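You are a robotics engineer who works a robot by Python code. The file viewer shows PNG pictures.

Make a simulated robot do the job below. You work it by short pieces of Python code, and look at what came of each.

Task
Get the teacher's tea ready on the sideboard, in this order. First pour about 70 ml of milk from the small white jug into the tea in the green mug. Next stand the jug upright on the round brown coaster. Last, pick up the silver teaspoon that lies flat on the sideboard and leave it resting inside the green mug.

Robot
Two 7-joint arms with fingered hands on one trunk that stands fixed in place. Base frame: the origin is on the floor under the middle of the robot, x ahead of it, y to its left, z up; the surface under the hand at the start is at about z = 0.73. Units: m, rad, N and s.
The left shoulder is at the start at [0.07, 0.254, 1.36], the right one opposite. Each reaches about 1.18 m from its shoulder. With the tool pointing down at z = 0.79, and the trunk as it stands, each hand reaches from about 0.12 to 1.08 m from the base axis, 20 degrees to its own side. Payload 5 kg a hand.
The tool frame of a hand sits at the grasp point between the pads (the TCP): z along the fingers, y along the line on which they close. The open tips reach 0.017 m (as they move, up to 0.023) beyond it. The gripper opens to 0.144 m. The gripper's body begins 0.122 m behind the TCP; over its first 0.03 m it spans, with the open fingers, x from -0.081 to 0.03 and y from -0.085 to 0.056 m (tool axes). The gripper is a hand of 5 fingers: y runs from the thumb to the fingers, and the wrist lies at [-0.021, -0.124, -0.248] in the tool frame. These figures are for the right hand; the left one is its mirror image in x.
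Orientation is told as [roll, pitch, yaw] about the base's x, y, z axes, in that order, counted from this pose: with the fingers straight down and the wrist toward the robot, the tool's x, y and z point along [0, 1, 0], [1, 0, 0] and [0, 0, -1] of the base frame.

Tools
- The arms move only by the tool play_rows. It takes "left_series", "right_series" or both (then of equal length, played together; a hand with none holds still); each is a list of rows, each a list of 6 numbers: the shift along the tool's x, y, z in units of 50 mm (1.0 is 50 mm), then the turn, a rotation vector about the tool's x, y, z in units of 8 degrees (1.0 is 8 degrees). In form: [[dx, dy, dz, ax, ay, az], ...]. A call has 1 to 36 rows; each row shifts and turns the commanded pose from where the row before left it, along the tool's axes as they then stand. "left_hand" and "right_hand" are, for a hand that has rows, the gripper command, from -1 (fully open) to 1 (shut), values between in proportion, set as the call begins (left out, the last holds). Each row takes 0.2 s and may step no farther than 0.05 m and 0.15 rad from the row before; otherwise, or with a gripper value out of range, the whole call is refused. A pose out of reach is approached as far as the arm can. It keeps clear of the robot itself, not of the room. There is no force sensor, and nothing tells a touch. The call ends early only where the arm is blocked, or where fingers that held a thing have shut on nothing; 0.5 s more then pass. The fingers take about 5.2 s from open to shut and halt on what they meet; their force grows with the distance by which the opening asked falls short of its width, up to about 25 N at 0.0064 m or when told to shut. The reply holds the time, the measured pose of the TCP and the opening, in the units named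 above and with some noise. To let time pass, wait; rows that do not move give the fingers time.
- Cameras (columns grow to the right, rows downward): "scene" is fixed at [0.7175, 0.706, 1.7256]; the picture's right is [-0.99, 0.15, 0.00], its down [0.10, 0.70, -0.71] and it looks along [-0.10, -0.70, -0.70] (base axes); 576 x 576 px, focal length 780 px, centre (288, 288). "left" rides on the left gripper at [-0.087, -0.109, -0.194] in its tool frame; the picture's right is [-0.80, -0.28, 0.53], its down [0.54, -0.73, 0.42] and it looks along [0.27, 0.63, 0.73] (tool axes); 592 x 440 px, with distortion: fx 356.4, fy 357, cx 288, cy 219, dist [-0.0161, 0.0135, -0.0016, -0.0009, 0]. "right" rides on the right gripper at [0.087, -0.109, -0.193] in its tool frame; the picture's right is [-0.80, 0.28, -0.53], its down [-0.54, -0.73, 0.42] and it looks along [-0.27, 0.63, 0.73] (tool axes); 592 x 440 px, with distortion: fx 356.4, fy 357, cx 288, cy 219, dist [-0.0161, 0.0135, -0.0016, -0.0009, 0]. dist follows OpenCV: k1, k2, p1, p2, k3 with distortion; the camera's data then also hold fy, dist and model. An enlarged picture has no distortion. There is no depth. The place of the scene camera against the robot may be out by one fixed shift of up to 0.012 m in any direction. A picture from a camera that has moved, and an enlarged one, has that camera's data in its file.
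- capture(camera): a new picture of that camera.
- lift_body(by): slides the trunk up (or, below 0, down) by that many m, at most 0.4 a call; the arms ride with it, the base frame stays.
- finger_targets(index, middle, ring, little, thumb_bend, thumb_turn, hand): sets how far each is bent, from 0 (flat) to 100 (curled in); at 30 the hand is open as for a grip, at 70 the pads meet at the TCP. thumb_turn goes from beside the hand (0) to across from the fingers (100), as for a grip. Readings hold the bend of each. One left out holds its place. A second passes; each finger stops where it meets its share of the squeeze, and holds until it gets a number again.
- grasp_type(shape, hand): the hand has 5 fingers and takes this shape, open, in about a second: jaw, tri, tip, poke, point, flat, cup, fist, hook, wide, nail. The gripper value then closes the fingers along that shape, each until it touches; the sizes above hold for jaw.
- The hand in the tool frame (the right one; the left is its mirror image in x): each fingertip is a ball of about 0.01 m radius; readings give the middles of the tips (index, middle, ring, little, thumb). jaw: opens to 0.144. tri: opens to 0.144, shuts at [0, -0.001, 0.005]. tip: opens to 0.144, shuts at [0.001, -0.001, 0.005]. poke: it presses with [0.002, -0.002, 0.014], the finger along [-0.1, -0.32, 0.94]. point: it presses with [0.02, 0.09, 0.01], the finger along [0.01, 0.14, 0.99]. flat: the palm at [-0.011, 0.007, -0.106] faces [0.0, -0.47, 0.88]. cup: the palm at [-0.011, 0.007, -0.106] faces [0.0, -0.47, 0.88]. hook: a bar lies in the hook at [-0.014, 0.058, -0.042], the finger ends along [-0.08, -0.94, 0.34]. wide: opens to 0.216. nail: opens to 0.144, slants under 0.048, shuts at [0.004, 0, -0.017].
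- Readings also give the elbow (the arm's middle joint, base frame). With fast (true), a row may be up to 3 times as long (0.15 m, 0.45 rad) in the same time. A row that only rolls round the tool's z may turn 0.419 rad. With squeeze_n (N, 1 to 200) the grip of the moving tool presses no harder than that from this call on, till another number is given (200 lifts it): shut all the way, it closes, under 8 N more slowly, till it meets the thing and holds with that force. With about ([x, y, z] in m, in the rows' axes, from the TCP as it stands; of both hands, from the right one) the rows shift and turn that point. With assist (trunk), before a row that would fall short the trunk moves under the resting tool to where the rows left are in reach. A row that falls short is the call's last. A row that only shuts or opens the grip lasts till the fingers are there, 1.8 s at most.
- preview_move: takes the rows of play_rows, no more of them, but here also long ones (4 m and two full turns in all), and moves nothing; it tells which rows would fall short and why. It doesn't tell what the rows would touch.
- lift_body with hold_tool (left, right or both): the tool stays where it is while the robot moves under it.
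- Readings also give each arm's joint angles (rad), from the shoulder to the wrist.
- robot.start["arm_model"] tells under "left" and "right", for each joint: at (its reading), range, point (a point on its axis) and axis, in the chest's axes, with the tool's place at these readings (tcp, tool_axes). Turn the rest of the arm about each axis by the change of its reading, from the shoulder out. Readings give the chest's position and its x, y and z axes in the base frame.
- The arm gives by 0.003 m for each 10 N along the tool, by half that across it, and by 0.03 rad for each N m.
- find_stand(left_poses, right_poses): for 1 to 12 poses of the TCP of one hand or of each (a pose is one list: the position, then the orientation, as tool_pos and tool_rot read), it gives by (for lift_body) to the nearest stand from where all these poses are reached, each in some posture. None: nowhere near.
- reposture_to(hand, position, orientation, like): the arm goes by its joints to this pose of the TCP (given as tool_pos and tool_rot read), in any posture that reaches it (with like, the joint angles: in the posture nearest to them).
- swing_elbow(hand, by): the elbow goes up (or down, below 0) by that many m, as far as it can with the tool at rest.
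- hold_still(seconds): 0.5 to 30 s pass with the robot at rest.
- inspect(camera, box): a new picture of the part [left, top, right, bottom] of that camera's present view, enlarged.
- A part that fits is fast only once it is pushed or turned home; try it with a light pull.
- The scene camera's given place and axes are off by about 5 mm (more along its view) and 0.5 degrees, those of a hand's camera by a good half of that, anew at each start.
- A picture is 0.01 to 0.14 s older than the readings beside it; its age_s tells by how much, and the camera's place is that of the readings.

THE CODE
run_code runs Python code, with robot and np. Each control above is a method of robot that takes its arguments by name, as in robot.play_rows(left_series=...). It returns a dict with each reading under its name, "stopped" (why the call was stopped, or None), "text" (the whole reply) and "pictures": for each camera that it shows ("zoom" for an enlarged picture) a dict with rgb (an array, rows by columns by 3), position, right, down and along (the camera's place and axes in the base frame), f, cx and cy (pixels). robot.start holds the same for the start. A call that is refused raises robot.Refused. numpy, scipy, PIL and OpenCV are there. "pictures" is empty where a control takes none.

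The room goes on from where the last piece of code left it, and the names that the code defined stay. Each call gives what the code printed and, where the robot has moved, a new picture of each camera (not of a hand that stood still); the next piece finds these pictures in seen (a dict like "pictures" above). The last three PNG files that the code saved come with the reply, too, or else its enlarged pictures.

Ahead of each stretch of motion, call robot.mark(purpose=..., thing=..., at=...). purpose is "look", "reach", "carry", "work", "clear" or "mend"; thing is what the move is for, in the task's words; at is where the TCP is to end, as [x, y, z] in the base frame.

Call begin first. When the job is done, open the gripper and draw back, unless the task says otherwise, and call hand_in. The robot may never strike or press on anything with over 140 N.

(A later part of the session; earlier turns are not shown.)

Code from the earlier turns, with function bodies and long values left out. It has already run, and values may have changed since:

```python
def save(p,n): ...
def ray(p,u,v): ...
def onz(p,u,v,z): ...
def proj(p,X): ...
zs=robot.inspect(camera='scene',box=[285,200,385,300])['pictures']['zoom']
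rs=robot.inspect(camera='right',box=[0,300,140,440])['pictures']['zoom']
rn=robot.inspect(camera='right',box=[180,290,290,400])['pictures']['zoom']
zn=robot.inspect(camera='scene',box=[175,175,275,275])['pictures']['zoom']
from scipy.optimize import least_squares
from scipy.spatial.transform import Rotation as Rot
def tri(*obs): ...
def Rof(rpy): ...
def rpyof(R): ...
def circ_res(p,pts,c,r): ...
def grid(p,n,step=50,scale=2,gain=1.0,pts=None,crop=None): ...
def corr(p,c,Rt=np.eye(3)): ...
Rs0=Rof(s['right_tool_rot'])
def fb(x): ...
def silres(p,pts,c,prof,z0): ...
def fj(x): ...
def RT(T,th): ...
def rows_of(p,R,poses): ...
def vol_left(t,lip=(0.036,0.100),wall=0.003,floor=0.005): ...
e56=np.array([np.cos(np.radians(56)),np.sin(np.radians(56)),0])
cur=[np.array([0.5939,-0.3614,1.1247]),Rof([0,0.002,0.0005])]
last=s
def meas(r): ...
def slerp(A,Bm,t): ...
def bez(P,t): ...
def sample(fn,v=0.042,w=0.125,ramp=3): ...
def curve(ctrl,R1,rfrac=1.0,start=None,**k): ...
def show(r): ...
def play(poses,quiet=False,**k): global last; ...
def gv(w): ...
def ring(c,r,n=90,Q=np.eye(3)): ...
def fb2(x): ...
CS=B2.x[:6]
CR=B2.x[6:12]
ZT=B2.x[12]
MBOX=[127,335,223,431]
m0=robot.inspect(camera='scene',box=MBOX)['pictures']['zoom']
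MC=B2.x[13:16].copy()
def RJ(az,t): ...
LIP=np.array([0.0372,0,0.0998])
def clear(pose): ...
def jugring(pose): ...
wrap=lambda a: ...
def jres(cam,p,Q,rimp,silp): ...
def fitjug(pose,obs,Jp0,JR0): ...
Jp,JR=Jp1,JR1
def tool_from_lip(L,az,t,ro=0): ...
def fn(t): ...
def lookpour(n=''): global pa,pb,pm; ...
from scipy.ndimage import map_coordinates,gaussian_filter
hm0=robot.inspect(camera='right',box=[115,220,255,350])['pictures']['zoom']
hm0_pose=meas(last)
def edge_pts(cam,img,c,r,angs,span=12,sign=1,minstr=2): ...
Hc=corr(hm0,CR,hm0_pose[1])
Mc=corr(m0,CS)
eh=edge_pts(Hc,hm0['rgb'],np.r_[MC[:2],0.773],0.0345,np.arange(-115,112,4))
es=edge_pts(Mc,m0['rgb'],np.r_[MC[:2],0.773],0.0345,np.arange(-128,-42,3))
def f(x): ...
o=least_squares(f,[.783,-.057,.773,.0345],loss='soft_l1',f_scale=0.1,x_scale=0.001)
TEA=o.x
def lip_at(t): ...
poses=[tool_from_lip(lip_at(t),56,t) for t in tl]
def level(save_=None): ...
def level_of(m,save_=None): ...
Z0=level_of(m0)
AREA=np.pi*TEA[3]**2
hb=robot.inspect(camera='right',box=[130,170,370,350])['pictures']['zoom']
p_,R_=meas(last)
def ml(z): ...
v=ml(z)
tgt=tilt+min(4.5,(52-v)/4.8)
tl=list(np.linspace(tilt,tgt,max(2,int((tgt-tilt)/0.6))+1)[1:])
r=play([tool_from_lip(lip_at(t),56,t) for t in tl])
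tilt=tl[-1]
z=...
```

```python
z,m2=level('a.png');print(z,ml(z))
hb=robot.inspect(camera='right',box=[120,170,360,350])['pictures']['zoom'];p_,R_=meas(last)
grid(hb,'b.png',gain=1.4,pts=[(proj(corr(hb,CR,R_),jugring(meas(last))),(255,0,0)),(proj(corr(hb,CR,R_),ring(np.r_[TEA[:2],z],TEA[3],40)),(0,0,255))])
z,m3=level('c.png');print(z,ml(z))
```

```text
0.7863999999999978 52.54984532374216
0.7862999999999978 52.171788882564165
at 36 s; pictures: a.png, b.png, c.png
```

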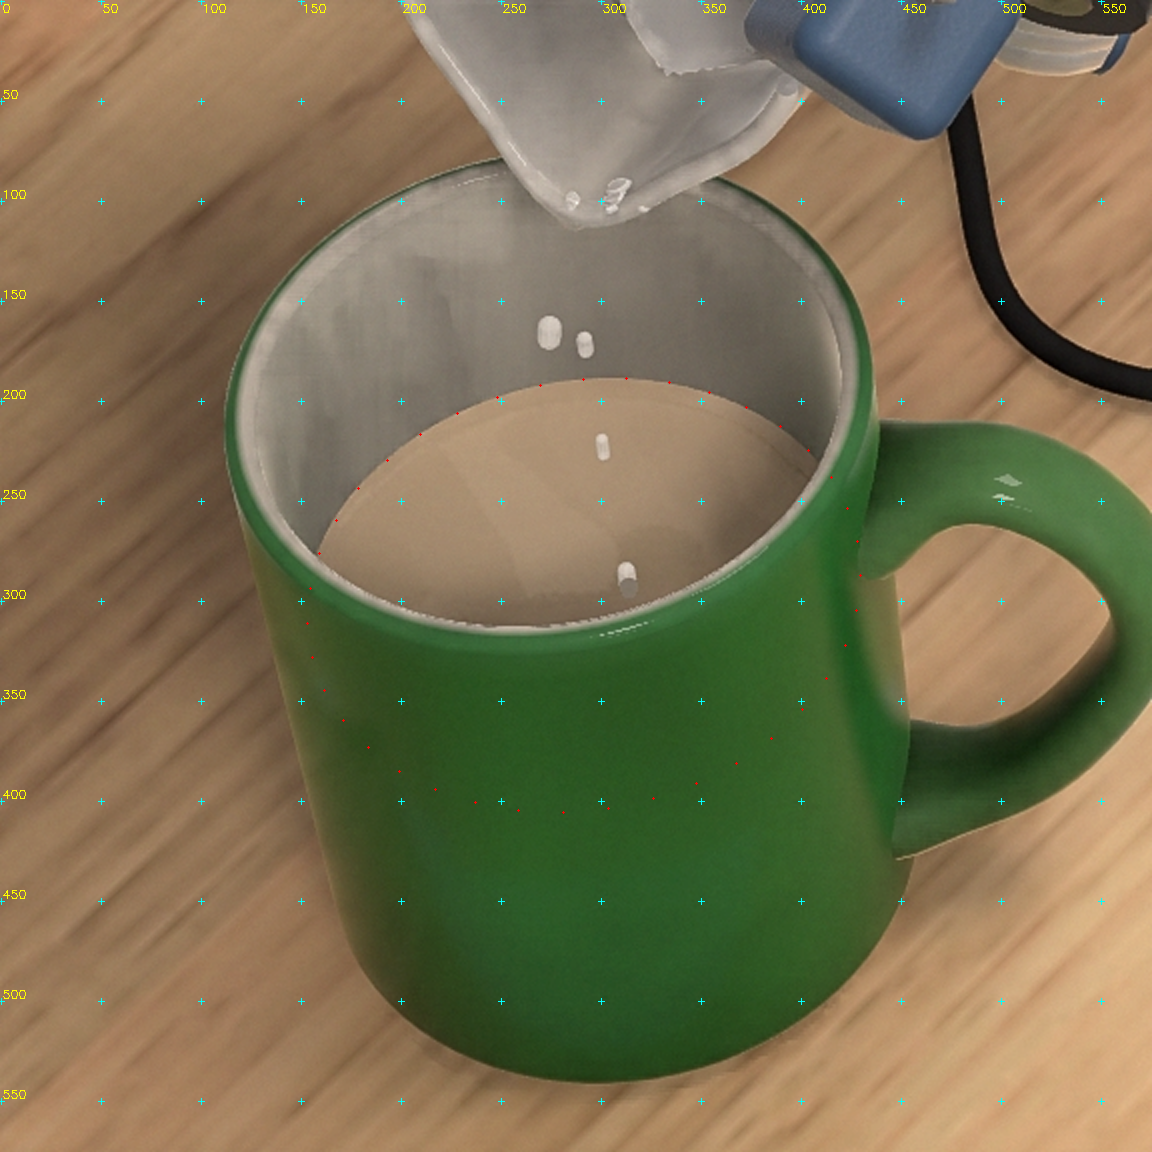

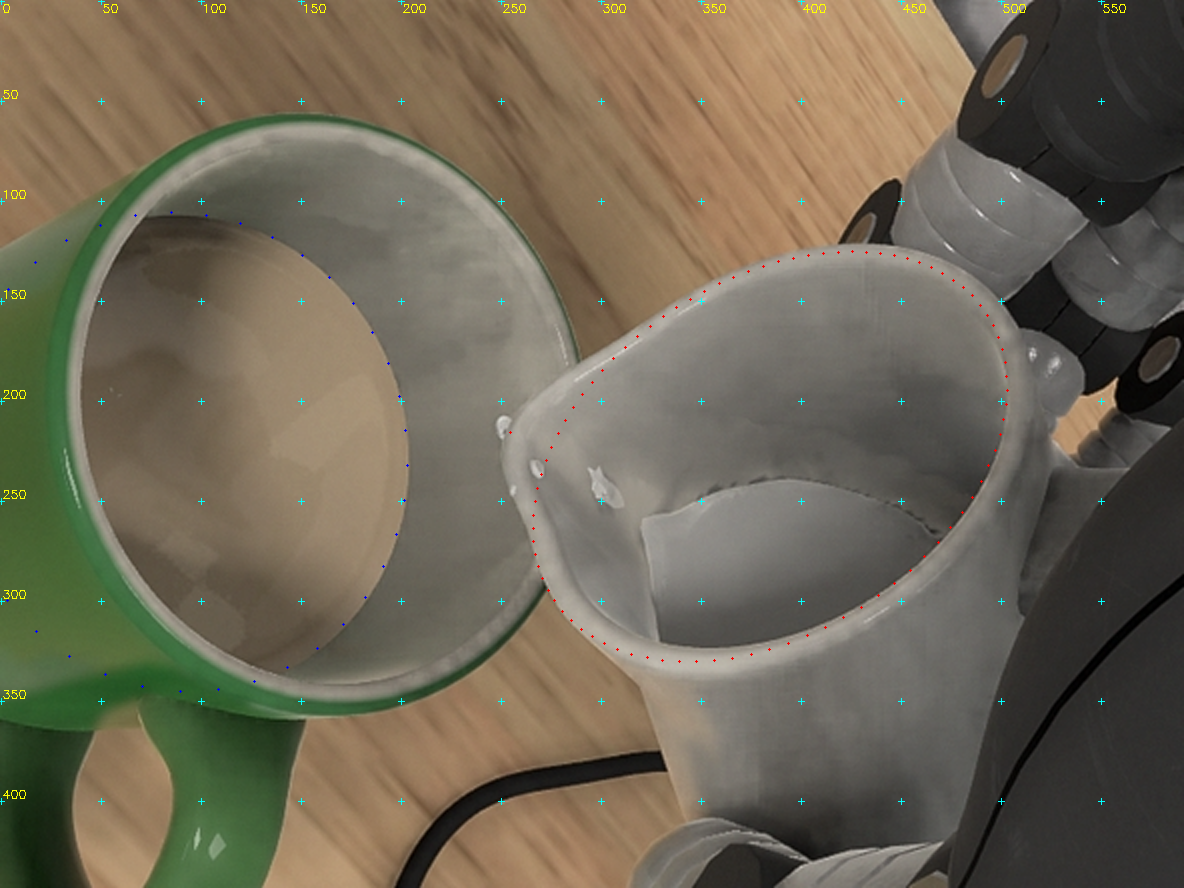

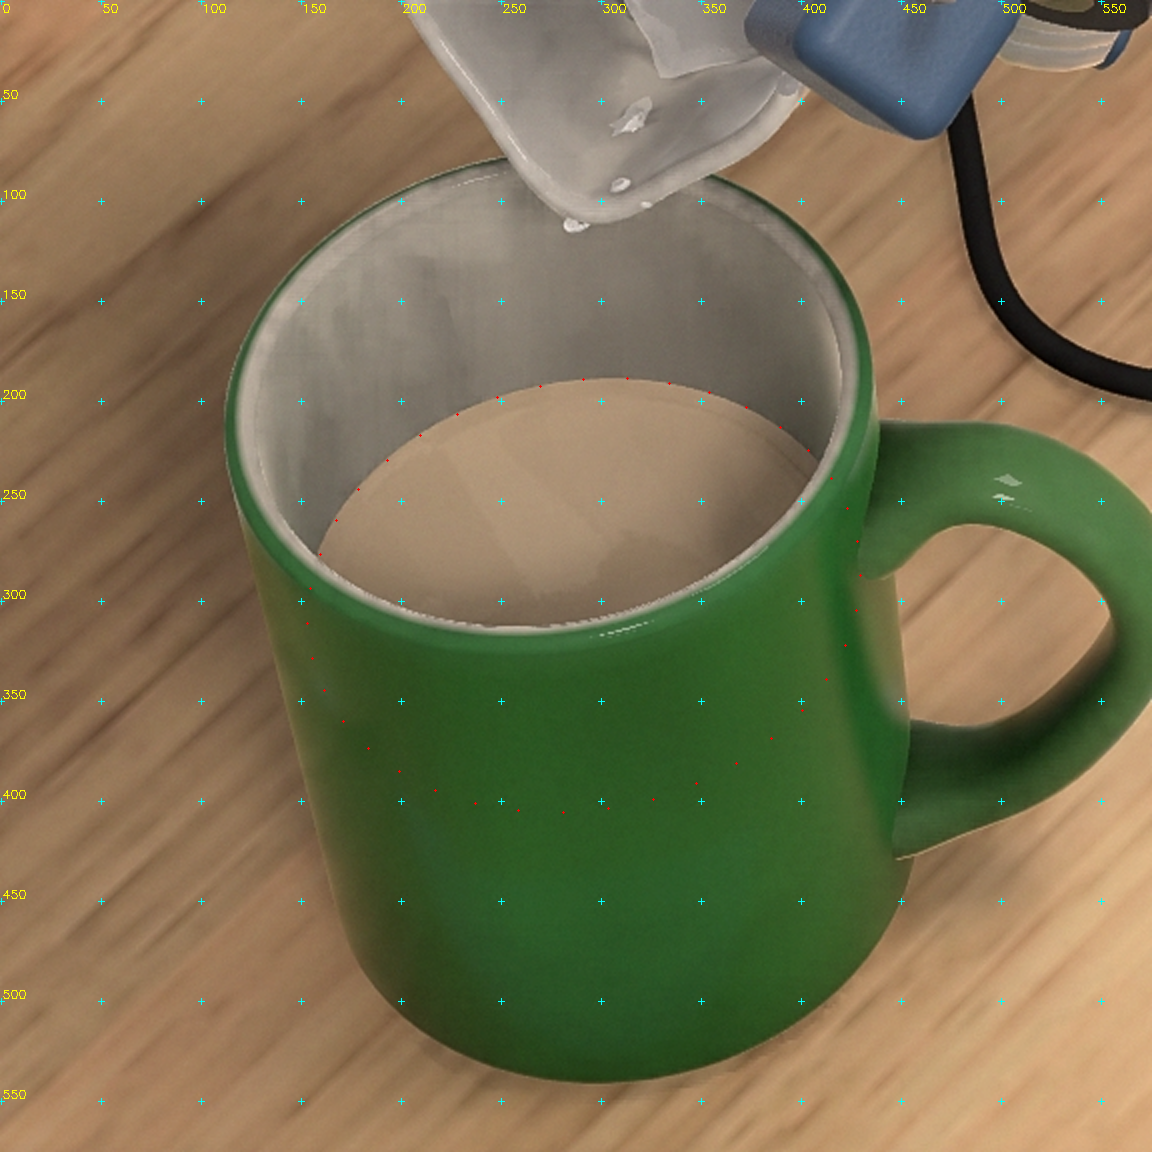

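```python
tl=list(np.linspace(tilt,77.5,7)[1:])
r=play([tool_from_lip(lip_at(t),56,t) for t in tl]);tilt=tl[-1]
print('tilt',tilt,Rot.from_matrix(meas(r)[1]@JR).as_euler('ZYX',degrees=True))
for i in range(6):
    z,m=level('a.png' if i==5 else None);print(z,ml(z))
    if ml(z)>70:
        r=play([tool_from_lip(lip_at(t),56,t) for t in (75,71,66,62)]);tilt=62;z,m=level('a.png');print('back',ml(z));break
```

```text
stopped None t 37.3 pos [ 0.7497 -0.102   0.8652] err [-0.0022  0.0018  0.0033] roterr [-0.0007 -0.0007 -0.0005] w 0.0594
bend [55.0, 51.0, 52.0, 55.0, 55.0, 100.0] tips [[0.0083, 0.0373, 0.0052], [-0.016, 0.0444, 0.0053], [-0.0391, 0.0425, 0.0004], [-0.0598, 0.04, -0.0172], [0.0003, -0.0378, 0.0037]]
q [0.876, 0.246, -1.117, 1.473, 0.197, -1.974, 1.286] elbow [0.4333, -0.3396, 1.078] chest [0.0066, 0.0038, 1.36]
tilt 77.5 [55.7309 77.5111 -0.2466]
0.7870999999999977 55.19624041198817
0.7874999999999976 56.708466176700185
0.7878999999999976 58.22069194141219
0.7883999999999975 60.11097414730219
0.7882999999999976 59.73291770612419
0.7883999999999975 60.11097414730219
at 41 s; pictures: scene, right, a.png
```

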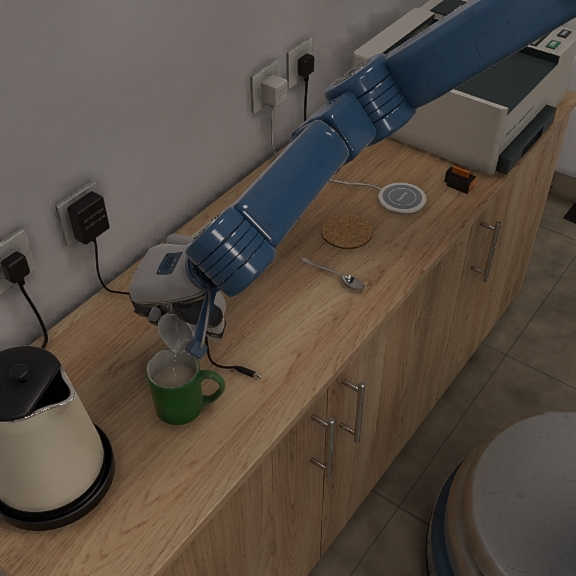

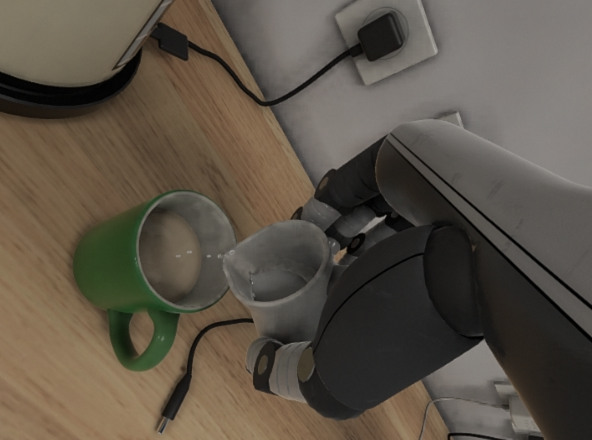

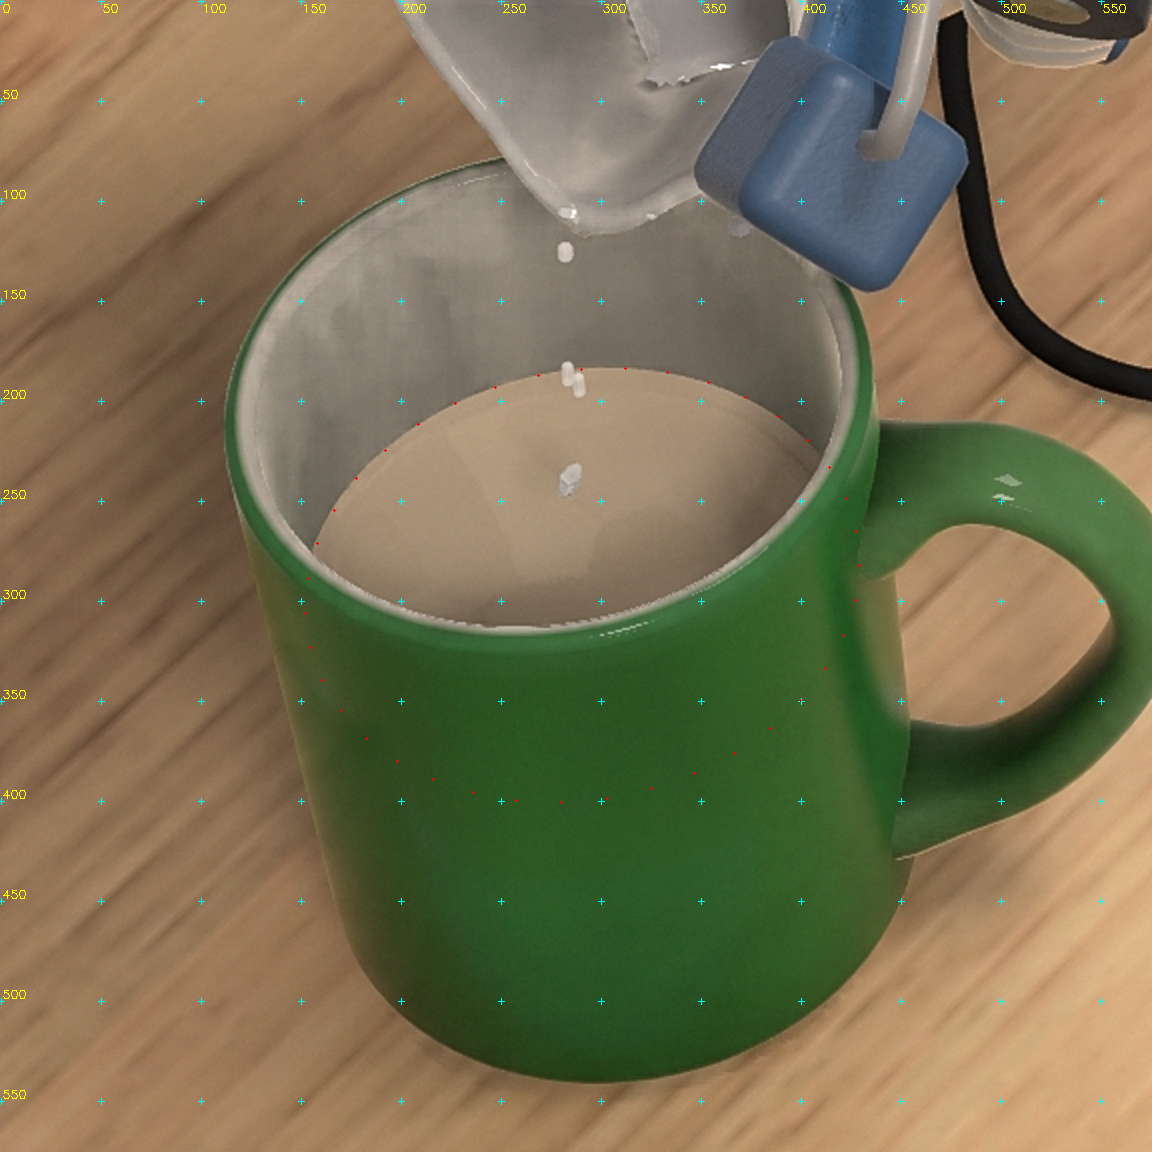

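```python
z,m4=level('a.png');print(z,ml(z))
hb=robot.inspect(camera='right',box=[120,170,360,350])['pictures']['zoom'];p_,R_=meas(last)
grid(hb,'b.png',gain=1.4,pts=[(proj(corr(hb,CR,R_),jugring(meas(last))),(255,0,0)),(proj(corr(hb,CR,R_),ring(np.r_[TEA[:2],z],TEA[3],40)),(0,0,255))])
for e_ in (0.024,0.026,0.028):
    print(e_,[(t,round(vol_left(t,(e_,0.083),0.0037),1)) for t in (62,69,73.5,77.5,80,82,84,86)])
tl=list(np.linspace(tilt,83,8)[1:])
print(robot.preview_move(right_series=rows_of(*cur,[tool_from_lip(lip_at(t),56,t) for t in tl]))['text'])
print(last['text'])
```

```text
0.7887999999999975 61.623199912014194
0.024 [(62, np.float64(98.3)), (69, np.float64(72.3)), (73.5, np.float64(56.9)), (77.5, np.float64(44.3)), (80, np.float64(36.9)), (82, np.float64(31.4)), (84, np.float64(26.2)), (86, np.float64(21.3))]
0.026 [(62, np.float64(90.0)), (69, np.float64(64.2)), (73.5, np.float64(49.1)), (77.5, np.float64(36.9)), (80, np.float64(29.8)), (82, np.float64(24.6)), (84, np.float64(19.7)), (86, np.float64(15.1))]
0.028 [(62, np.float64(82.1)), (69, np.float64(56.5)), (73.5, np.float64(41.8)), (77.5, np.float64(30.1)), (80, np.float64(23.5)), (82, np.float64(18.6)), (84, np.float64(14.1)), (86, np.float64(10.1))]
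every row is in reach
right fingertips at the last pose, as now bent (base frame): [[0.786, -0.117, 0.86], [0.782, -0.139, 0.87], [0.769, -0.154, 0.884], [0.762, -0.163, 0.909], [0.72, -0.082, 0.866]]
clock: 37.3
left_tool_pos: [0.6341, 0.6191, 1.0291]
left_tool_rot: [-0.003, 0.001, 0.0]
left_grip_width: 0.1434
left_shape: jaw
left_bend: [30.0, 30.0, 30.0, 30.0, 30.0, 97.0]
left_fingertips: [[-0.009, 0.0809, 0.0053], [0.0157, 0.082, 0.0062], [0.0392, 0.0825, -0.0002], [0.061, 0.0801, -0.0261], [-0.0002, -0.0835, 0.0036]]
left_joint angles: [0.129, 0.778, 0.405, 1.89, 0.855, -1.56, -0.047]
left_elbow: [0.1464, 0.5938, 1.0421]
right_tool_pos: [0.7497, -0.102, 0.8652]
right_tool_rot: [-0.36, 0.029, -0.58]
right_grip_width: 0.0594
right_shape: jaw
right_bend: [55.0, 51.0, 52.0, 55.0, 55.0, 100.0]
right_fingertips: [[0.0083, 0.0373, 0.0052], [-0.016, 0.0444, 0.0053], [-0.0391, 0.0425, 0.0004], [-0.0598, 0.04, -0.0172], [0.0003, -0.0378, 0.0037]]
right_joint angles: [0.876, 0.246, -1.117, 1.473, 0.197, -1.974, 1.286]
right_elbow: [0.4333, -0.3396, 1.078]
right joints allow a turn about the tool's z of: [1.571, -2.967]
trunk travel left (down, up): [-0.458, 0.482]
chest position: [0.0066, 0.0038, 1.36]
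chest axes: [[1.0, -0.0001, -0.0054], [0.0, 1.0, -0.0024], [0.0054, 0.0024, 1.0]]
at 44 s; pictures: scene, a.png, b.png
```

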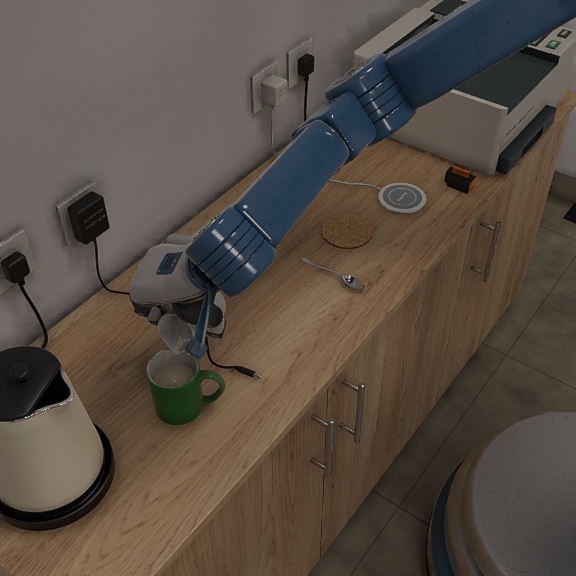

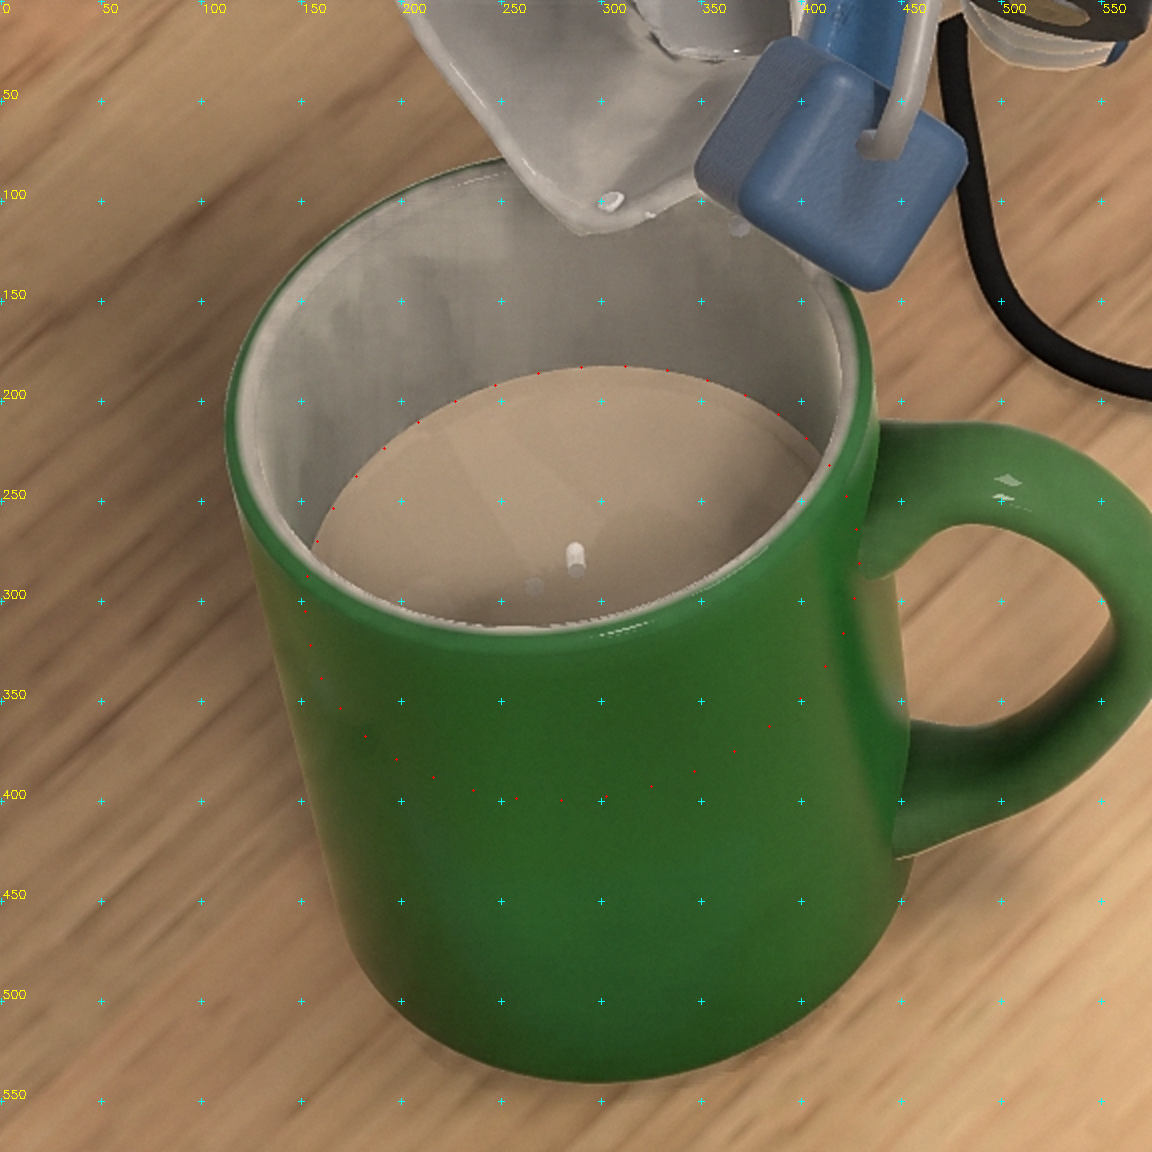

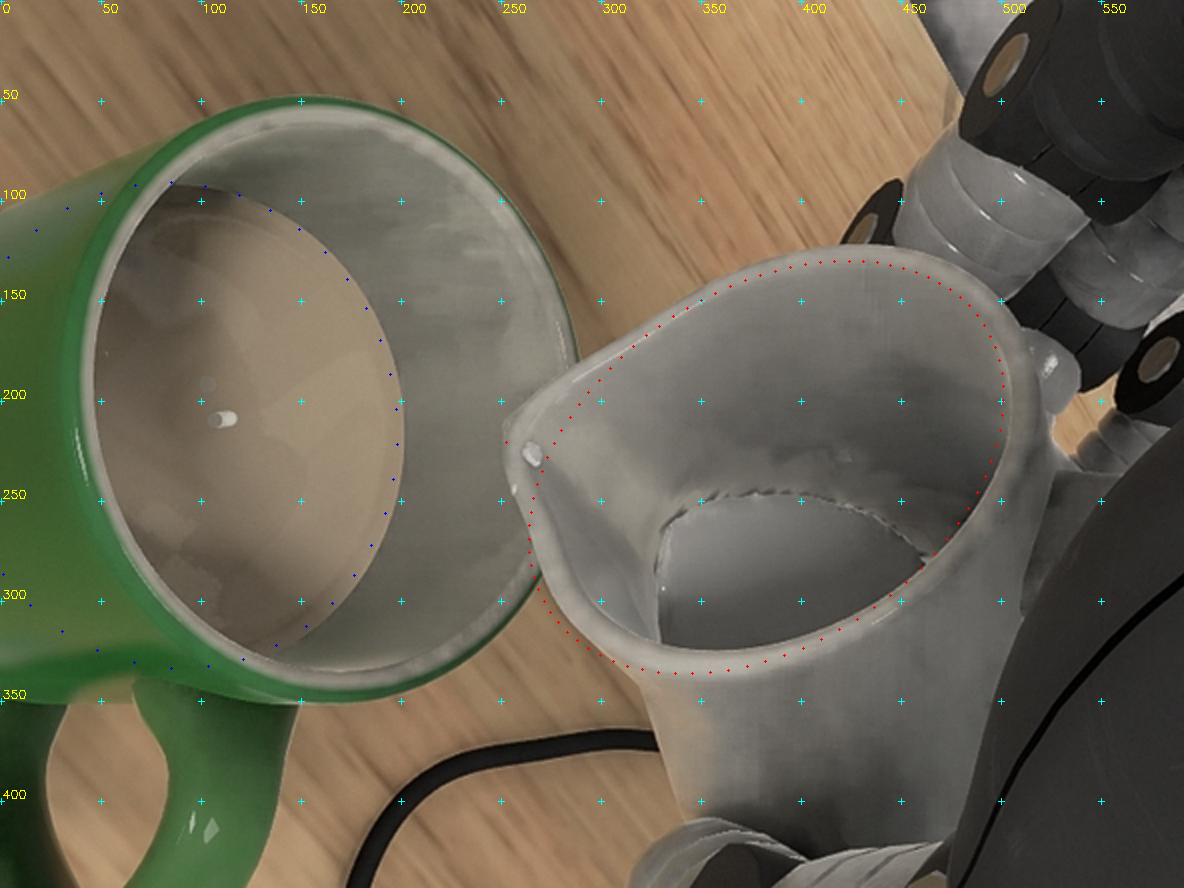

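```python
def level_of(m,save_=None,an_=(-88,-42),zr=(0.766,0.803)):
    cam=corr(m,CS);zz=np.arange(*zr,0.0001);an=np.radians(np.arange(*an_,2))
    P=np.array([[[TEA[0]+TEA[3]*np.cos(a),TEA[1]+TEA[3]*np.sin(a),z] for a in an] for z in zz]);U=proj(cam,P)
    v=np.stack([map_coordinates(gaussian_filter(m['rgb'][...,c].astype(float),0.8),[U[...,1],U[...,0]],order=1) for c in range(3)],-1)
    d=np.linalg.norm(np.median(np.gradient(v,axis=0),1),axis=1);d=gaussian_filter(d,1.5);z=zz[d.argmax()]
    if save_: grid(m,save_,gain=1.8,pts=[(proj(cam,ring(np.r_[TEA[:2],z],TEA[3],40)),(255,0,0))])
    return z
print(level_of(m0),level_of(m4))
ks=np.linspace(0,1,6)[1:]
r=play([tool_from_lip(lip_at(77.5+3.2*k),56+3*k,77.5+3.2*k) for k in ks]);tilt=80.7;azp=59
print('tilt',tilt,Rot.from_matrix(meas(r)[1]@JR).as_euler('ZYX',degrees=True))
for i in range(6):
    z,m=level('a.png' if i==5 else None);print(z,ml(z))
    if 71<ml(z)<85:
        r=play([tool_from_lip(lip_at(t),azp,t) for t in (79,76,72,68)]);tilt=68;z,m=level('a.png');print('back',ml(z));break
```

```text
0.7725999999999993 0.7888999999999975
stopped None t 45.2 pos [ 0.7541 -0.1029  0.866 ] err [-0.0004  0.0012  0.0018] roterr [-0.0035 -0.0034  0.0049] w 0.0591
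bend [56.0, 51.0, 52.0, 55.0, 55.0, 100.0] tips [[0.0083, 0.0373, 0.0052], [-0.0156, 0.0451, 0.0048], [-0.0391, 0.0414, 0.0006], [-0.0598, 0.04, -0.0172], [0.0003, -0.0378, 0.0037]]
q [0.897, 0.236, -1.148, 1.447, 0.195, -1.97, 1.223] elbow [0.4415, -0.3329, 1.0834] chest [0.0065, 0.0037, 1.36]
tilt 80.7 [57.6312 80.7695 -1.6697]
0.7897999999999974 65.4037643237942
0.7898999999999974 65.78182076497221
0.7901999999999973 66.9159900885062
0.7902999999999973 67.29404652968421
0.7905999999999973 68.42821585321822
0.7907999999999973 69.18432873557423
at 49 s; pictures: scene, right, a.png
```

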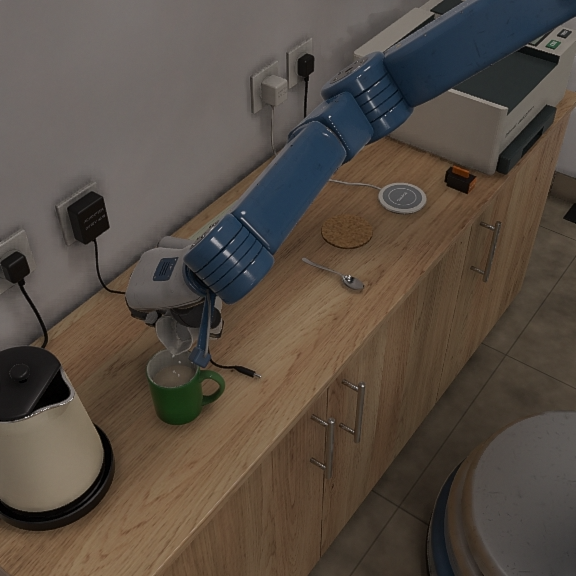

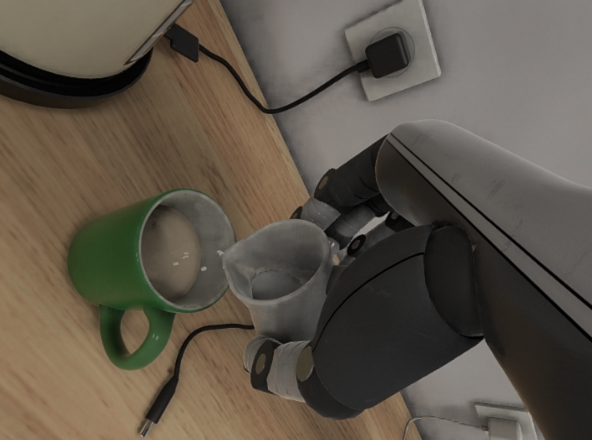

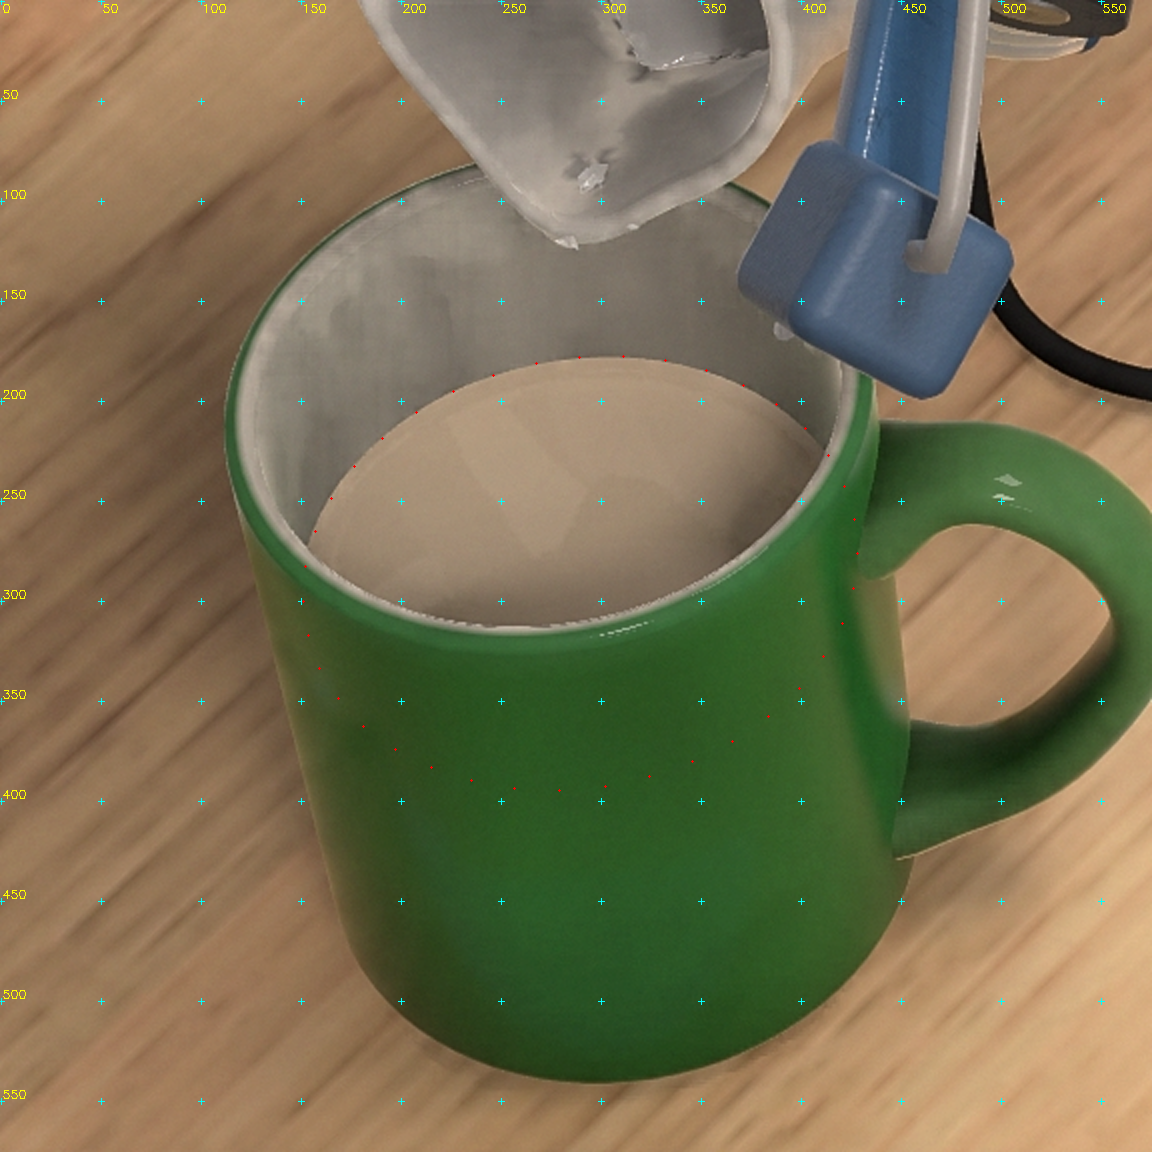

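```python
cp=[(210,175),(504,180),(357,81),(365,274),(250,109),(462,110),(255,245),(465,246)]
o=least_squares(lambda x:np.array(circ_res(corr(zs,CS),cp,np.r_[x[:2],ZT+0.004],x[2])),[.44,-.43,.05]);print('coaster',o.x,o.fun)
CO=np.r_[o.x[:2],ZT+0.004]
AZC=35
Lc=CO+[0,0,0.03]+RJ(AZC,0)@LIP
La=lip_at(50)
ctrl=[np.r_[La,57,50],np.r_[La+[-0.004,-0.006,0.03],55,28],np.r_[La+[-0.07,-0.085,0.045],50,0],np.r_[Lc[:2]+[0.06,0.065],0.90,AZC+3,0],np.r_[Lc[:2],0.895,AZC,0],np.r_[Lc,AZC,0]]
def fn(t):
    if t<0.2:
        k=t/0.2;tt=tilt+(50-tilt)*k;return tool_from_lip(lip_at(tt),azp+(57-azp)*k,tt)
    q=bez(ctrl,(t-0.2)/0.8);return tool_from_lip(q[:3],*q[3:])
poses=sample(fn,v=0.032,w=0.10,ramp=3)
cl=np.array([clear(q) for q in poses]);print(len(poses),cl.min(0))
z,m=level();print('level',ml(z))
pv=robot.preview_move(right_series=rows_of(*cur,poses))['text'];print(pv)
assert cl[:,0].min()>0.01 and pv.startswith('every') and 66<ml(z)<78
robot.mark(purpose='carry',thing='small white jug to the round brown coaster',at=tool_from_lip(Lc-[0,0,0.03],AZC,0)[0].tolist())
r=play(poses)
z,m5=level('c.png');print('level',ml(z))
p_,R_=meas(last)
cb=robot.inspect(camera='right',box=[170,170,430,430])['pictures']['zoom']
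grid(cb,'b.png',gain=1.3,pts=[(proj(corr(cb,CR,R_),jugring(meas(last))),(255,0,0))])
ca=robot.inspect(camera='scene',box=[290,140,410,260])['pictures']['zoom'];grid(ca,'a.png',gain=1.7,pts=[(proj(corr(ca,CS),jugring(meas(last))),(255,0,0))])
```

```text
coaster [ 0.4412 -0.4293  0.0499] [-0.0003 -0.0007  0.0001  0.0003 -0.0005  0.0009  0.0005 -0.0003]
25 [0.0136 0.121  0.034 ]
level 71.07461094146423
every row is in reach
right fingertips at the last pose, as now bent (base frame): [[0.478, -0.448, 0.833], [0.473, -0.463, 0.813], [0.458, -0.47, 0.795], [0.436, -0.485, 0.788], [0.429, -0.392, 0.826]]
stopped None t 57.3 pos [ 0.4482 -0.4235  0.8292] err [-0.0006  0.0006  0.0033] roterr [-0.0004 -0.0009  0.0027] w 0.0583
bend [55.0, 51.0, 53.0, 55.0, 55.0, 100.0] tips [[0.0096, 0.0376, 0.0049], [-0.0156, 0.0451, 0.0048], [-0.0391, 0.0414, 0.0006], [-0.0598, 0.04, -0.0172], [0.0003, -0.0378, 0.0037]]
q [-0.908, 0.674, 0.152, 2.187, -0.602, -0.368, 2.484] elbow [-0.197, -0.5495, 1.1112] chest [0.0029, 0.0007, 1.3602]
level 65.4037643237942
at 57 s; pictures: scene, right, c.png, b.png, a.png
```

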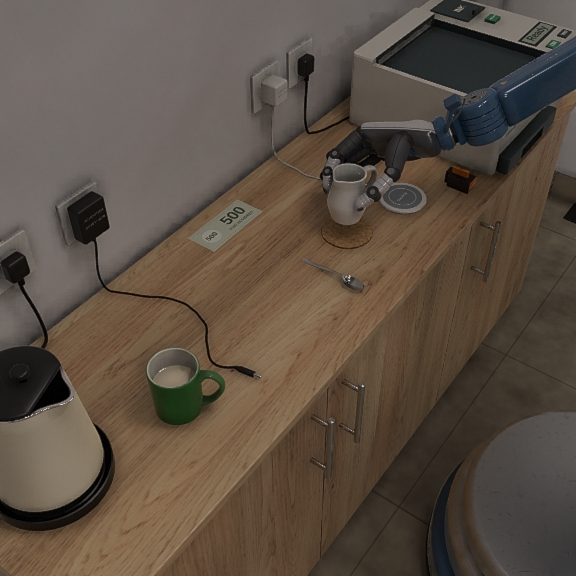

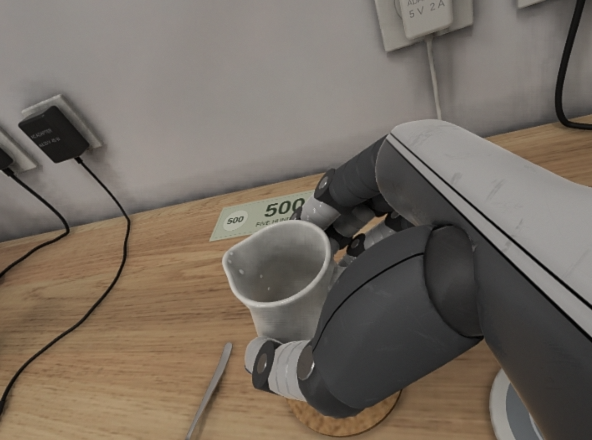

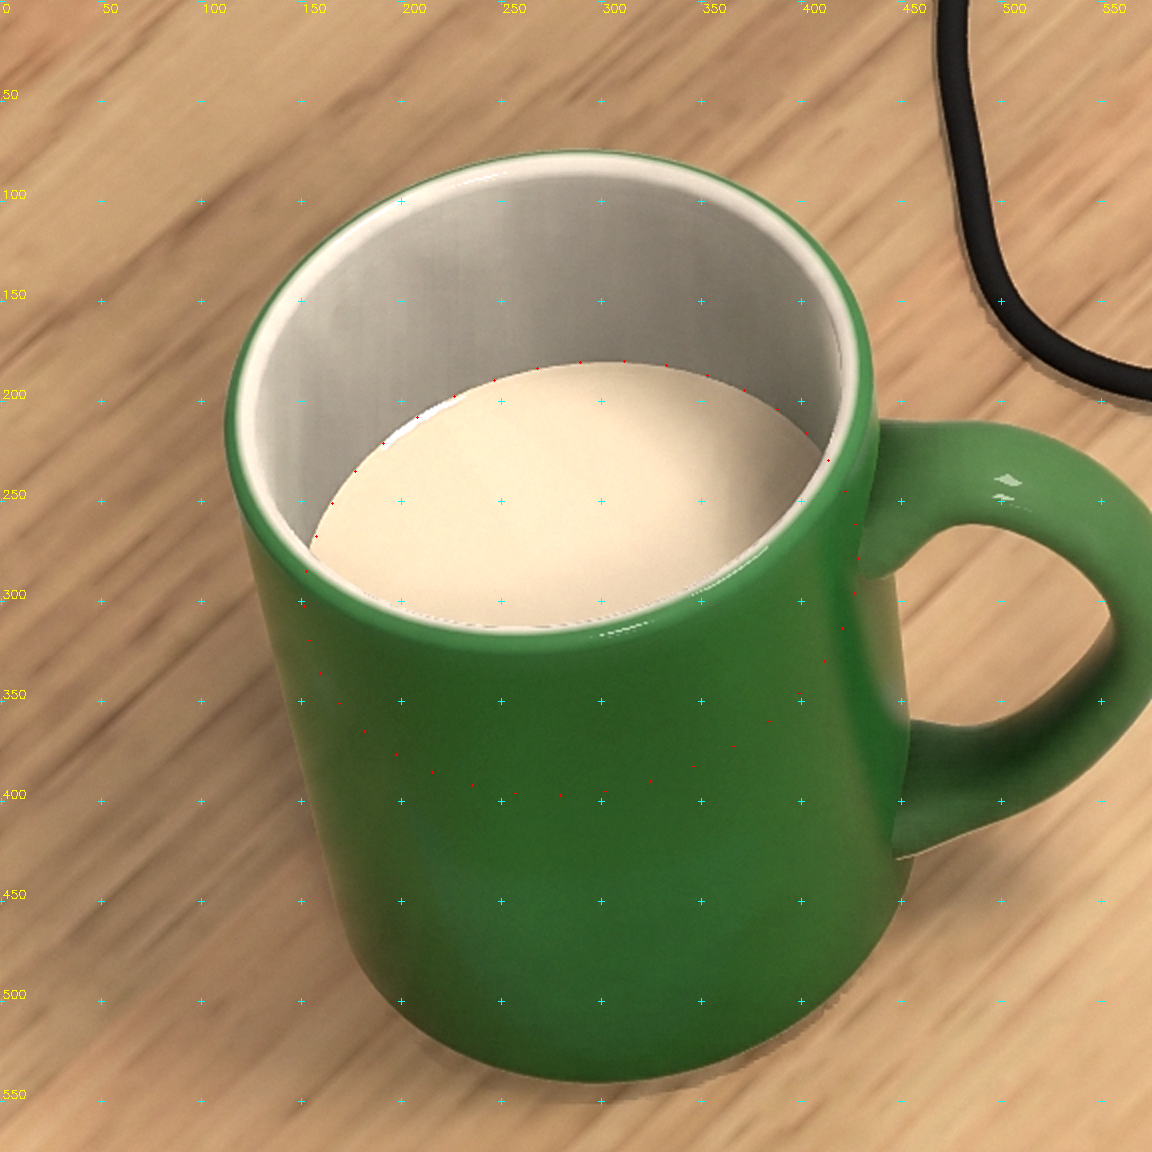

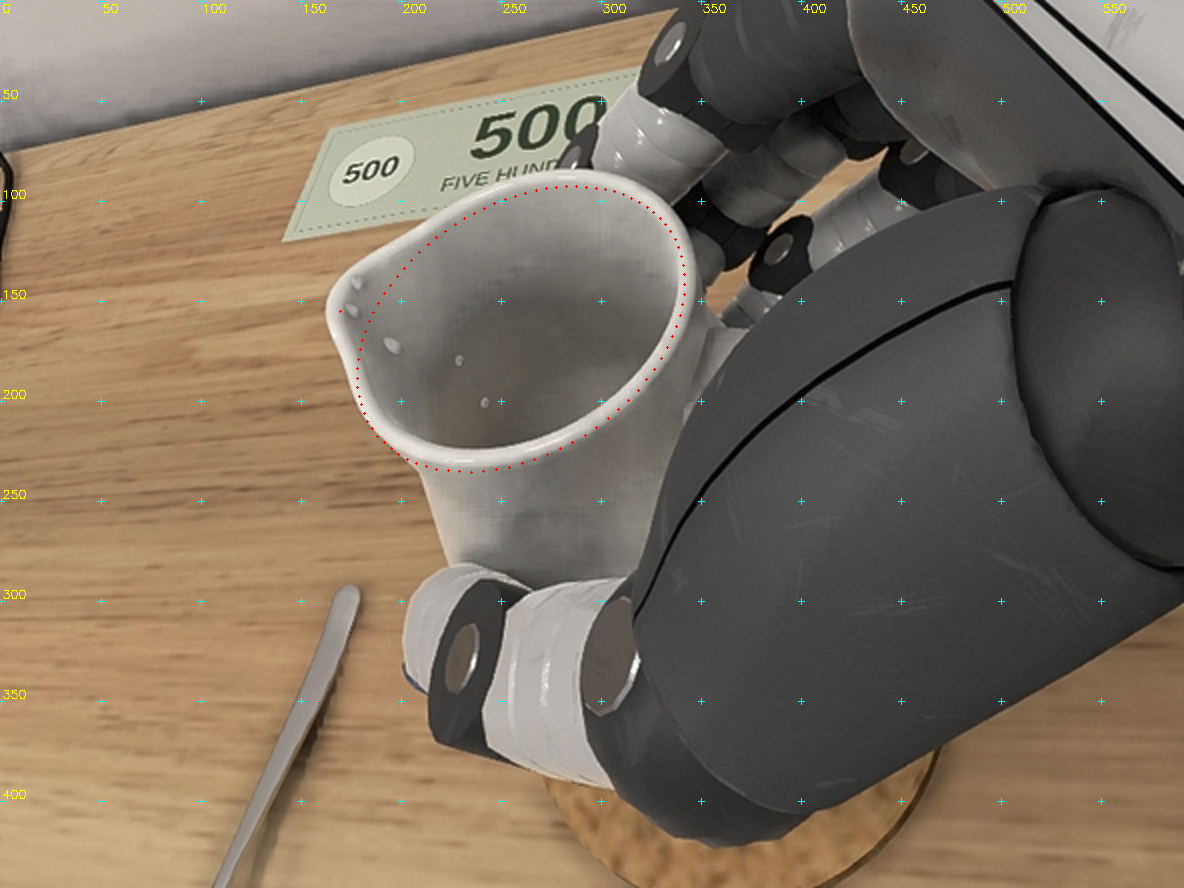

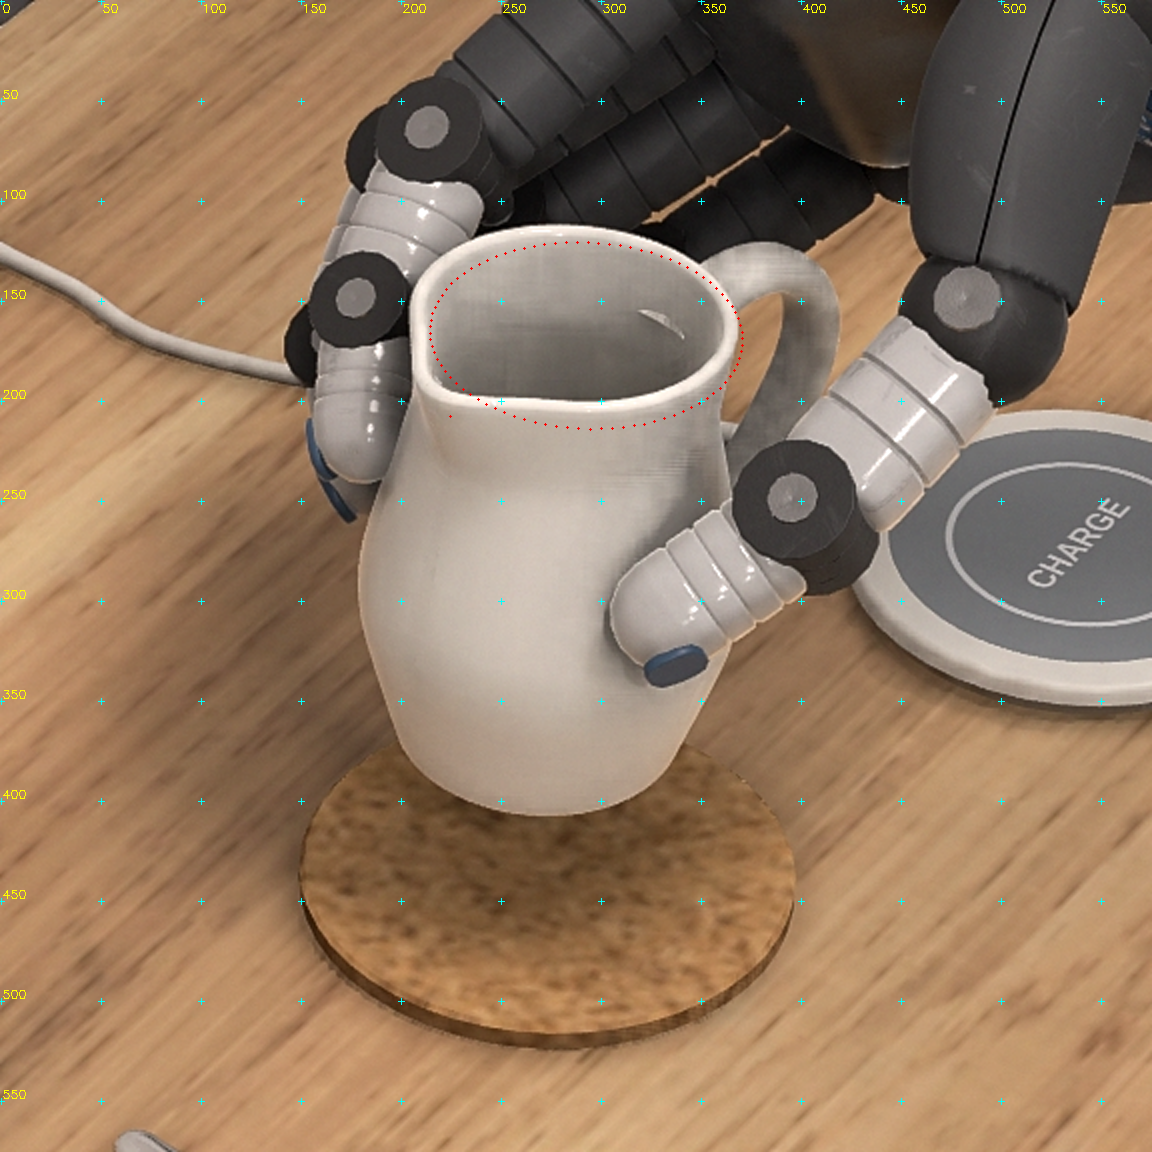

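```python
cpose=meas(last)
m6=robot.inspect(camera='scene',box=MBOX)['pictures']['zoom']
Mc=corr(m6,CS)
e1=edge_pts(Mc,m6['rgb'][...,:1],np.r_[TEA[:2],0.7898],0.0347,np.arange(-140,-20,3),span=6,sign=-1)
e0=edge_pts(Mc,m0['rgb'],np.r_[TEA[:2],0.7725],0.0347,np.r_[np.arange(-130,-70,3),np.arange(-47,-37,2)],span=6,sign=1)
# outer wall lines
def wallres(c,uv):
    o,d=ray(Mc,*uv);n=np.array([-d[1],d[0]]);n/=np.linalg.norm(n);t=((c-o[:2])@d[:2])/(d[:2]@d[:2]);return (o[:2]-c)@n,o[2]+t*d[2]
for uv in [(240,515),(280,680),(320,845),(345,935),(873,380),(897,590),(908,710)]: print(np.array(wallres(TEA[:2],np.array(uv)/2-0.25)))
for e in(e0,e1):
    o=least_squares(lambda x:np.array(circ_res(Mc,e,np.r_[x[0],TEA[1],x[1]],x[2]))*1000,[.7838,.78,.035],loss='soft_l1',f_scale=0.1,x_scale=0.001);print(o.x*1000,np.abs(o.fun).mean())
obs=[('s',ca,[(420,330),(424,285),(470,246),(560,231),(650,243),(710,278),(731,325),(712,370),(660,397),(590,406),(510,403),(450,402),(423,382)],
 [(405,425),(390,470),(366,545),(359,590),(368,645),(385,700),(403,750),(440,790),(490,809),(550,816),(610,805),(660,775),(688,735),(712,688),(722,420),(727,465)]),
 ('r',cb,[(333,315),(346,283),(402,247),(472,202),(545,178),(605,178),(658,205),(685,260),(672,330),(622,394),(552,438),(480,457),(418,450),(372,418),(352,372)],[(425,485),(437,520),(450,558)])]
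Jp2,JR2=fitjug(cpose,obs,Jp,JR)
C=corr(cb,CR,cpose[1])
print(tri((corr(zn,CS),(76,366)),(corr(rn,CR,Rs0),(312,65)),(C,(164,64.5))))
print(tri((corr(zn,CS),(227,443)),(corr(rn,CR,Rs0),(177,109)),(C,(141,121))))
print(tri((corr(zs,CS),(99,339)),(corr(rs,CR,Rs0),(461,337)),(C,(176,292.5))))
cs_=robot.inspect(camera='right',box=[150,320,310,440])['pictures']['zoom'];grid(cs_,'a.png',gain=1.3)
cc_=robot.inspect(camera='right',box=[270,330,420,440])['pictures']['zoom'];grid(cc_,'b.png',gain=1.3,pts=[(proj(corr(cc_,CR,cpose[1]),ring(CO,0.0499)),(255,0,0))])
zs2=robot.inspect(camera='scene',box=[295,235,375,315])['pictures']['zoom'];grid(zs2,'c.png',gain=1.7)
```

```text
[0.0398 0.8153]
[0.0391 0.7823]
[0.0384 0.7478]
[0.0376 0.7282]
[-0.0392  0.819 ]
[-0.0388  0.7775]
[-0.0382  0.7528]
[784.0884 772.8076  34.4792] 0.031684982143017064
[784.155  789.2923  34.9231] 0.03512872686228397
rms mm 0.42 drot deg [ 0.3575 -2.0826  0.0289] camshift [-0.0005  0.     -0.0023] base [ 0.4448 -0.4278  0.7685] az,tilt,roll [35.1792 -2.112   0.3064] lip [ 0.4725 -0.4089  0.8696]
(array([ 0.7479, -0.4572,  0.7306]), [array([ 0.0003, -0.0002,  0.0003]), array([-0.0002,  0.0003, -0.0002]), array([-0.0001, -0.0001, -0.0001])])
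(array([ 0.7011, -0.4106,  0.7306]), [array([ 0.0003, -0.    ,  0.    ]), array([-0.0003, -0.0005,  0.    ]), array([-0.    ,  0.0006, -0.    ])])
(array([ 0.5398, -0.3642,  0.7322]), [array([-0.0001,  0.0001, -0.0001]), array([-0.    , -0.0001,  0.    ]), array([ 0.0001, -0.    ,  0.0001])])
at 57 s; pictures: a.png, b.png, c.png
```

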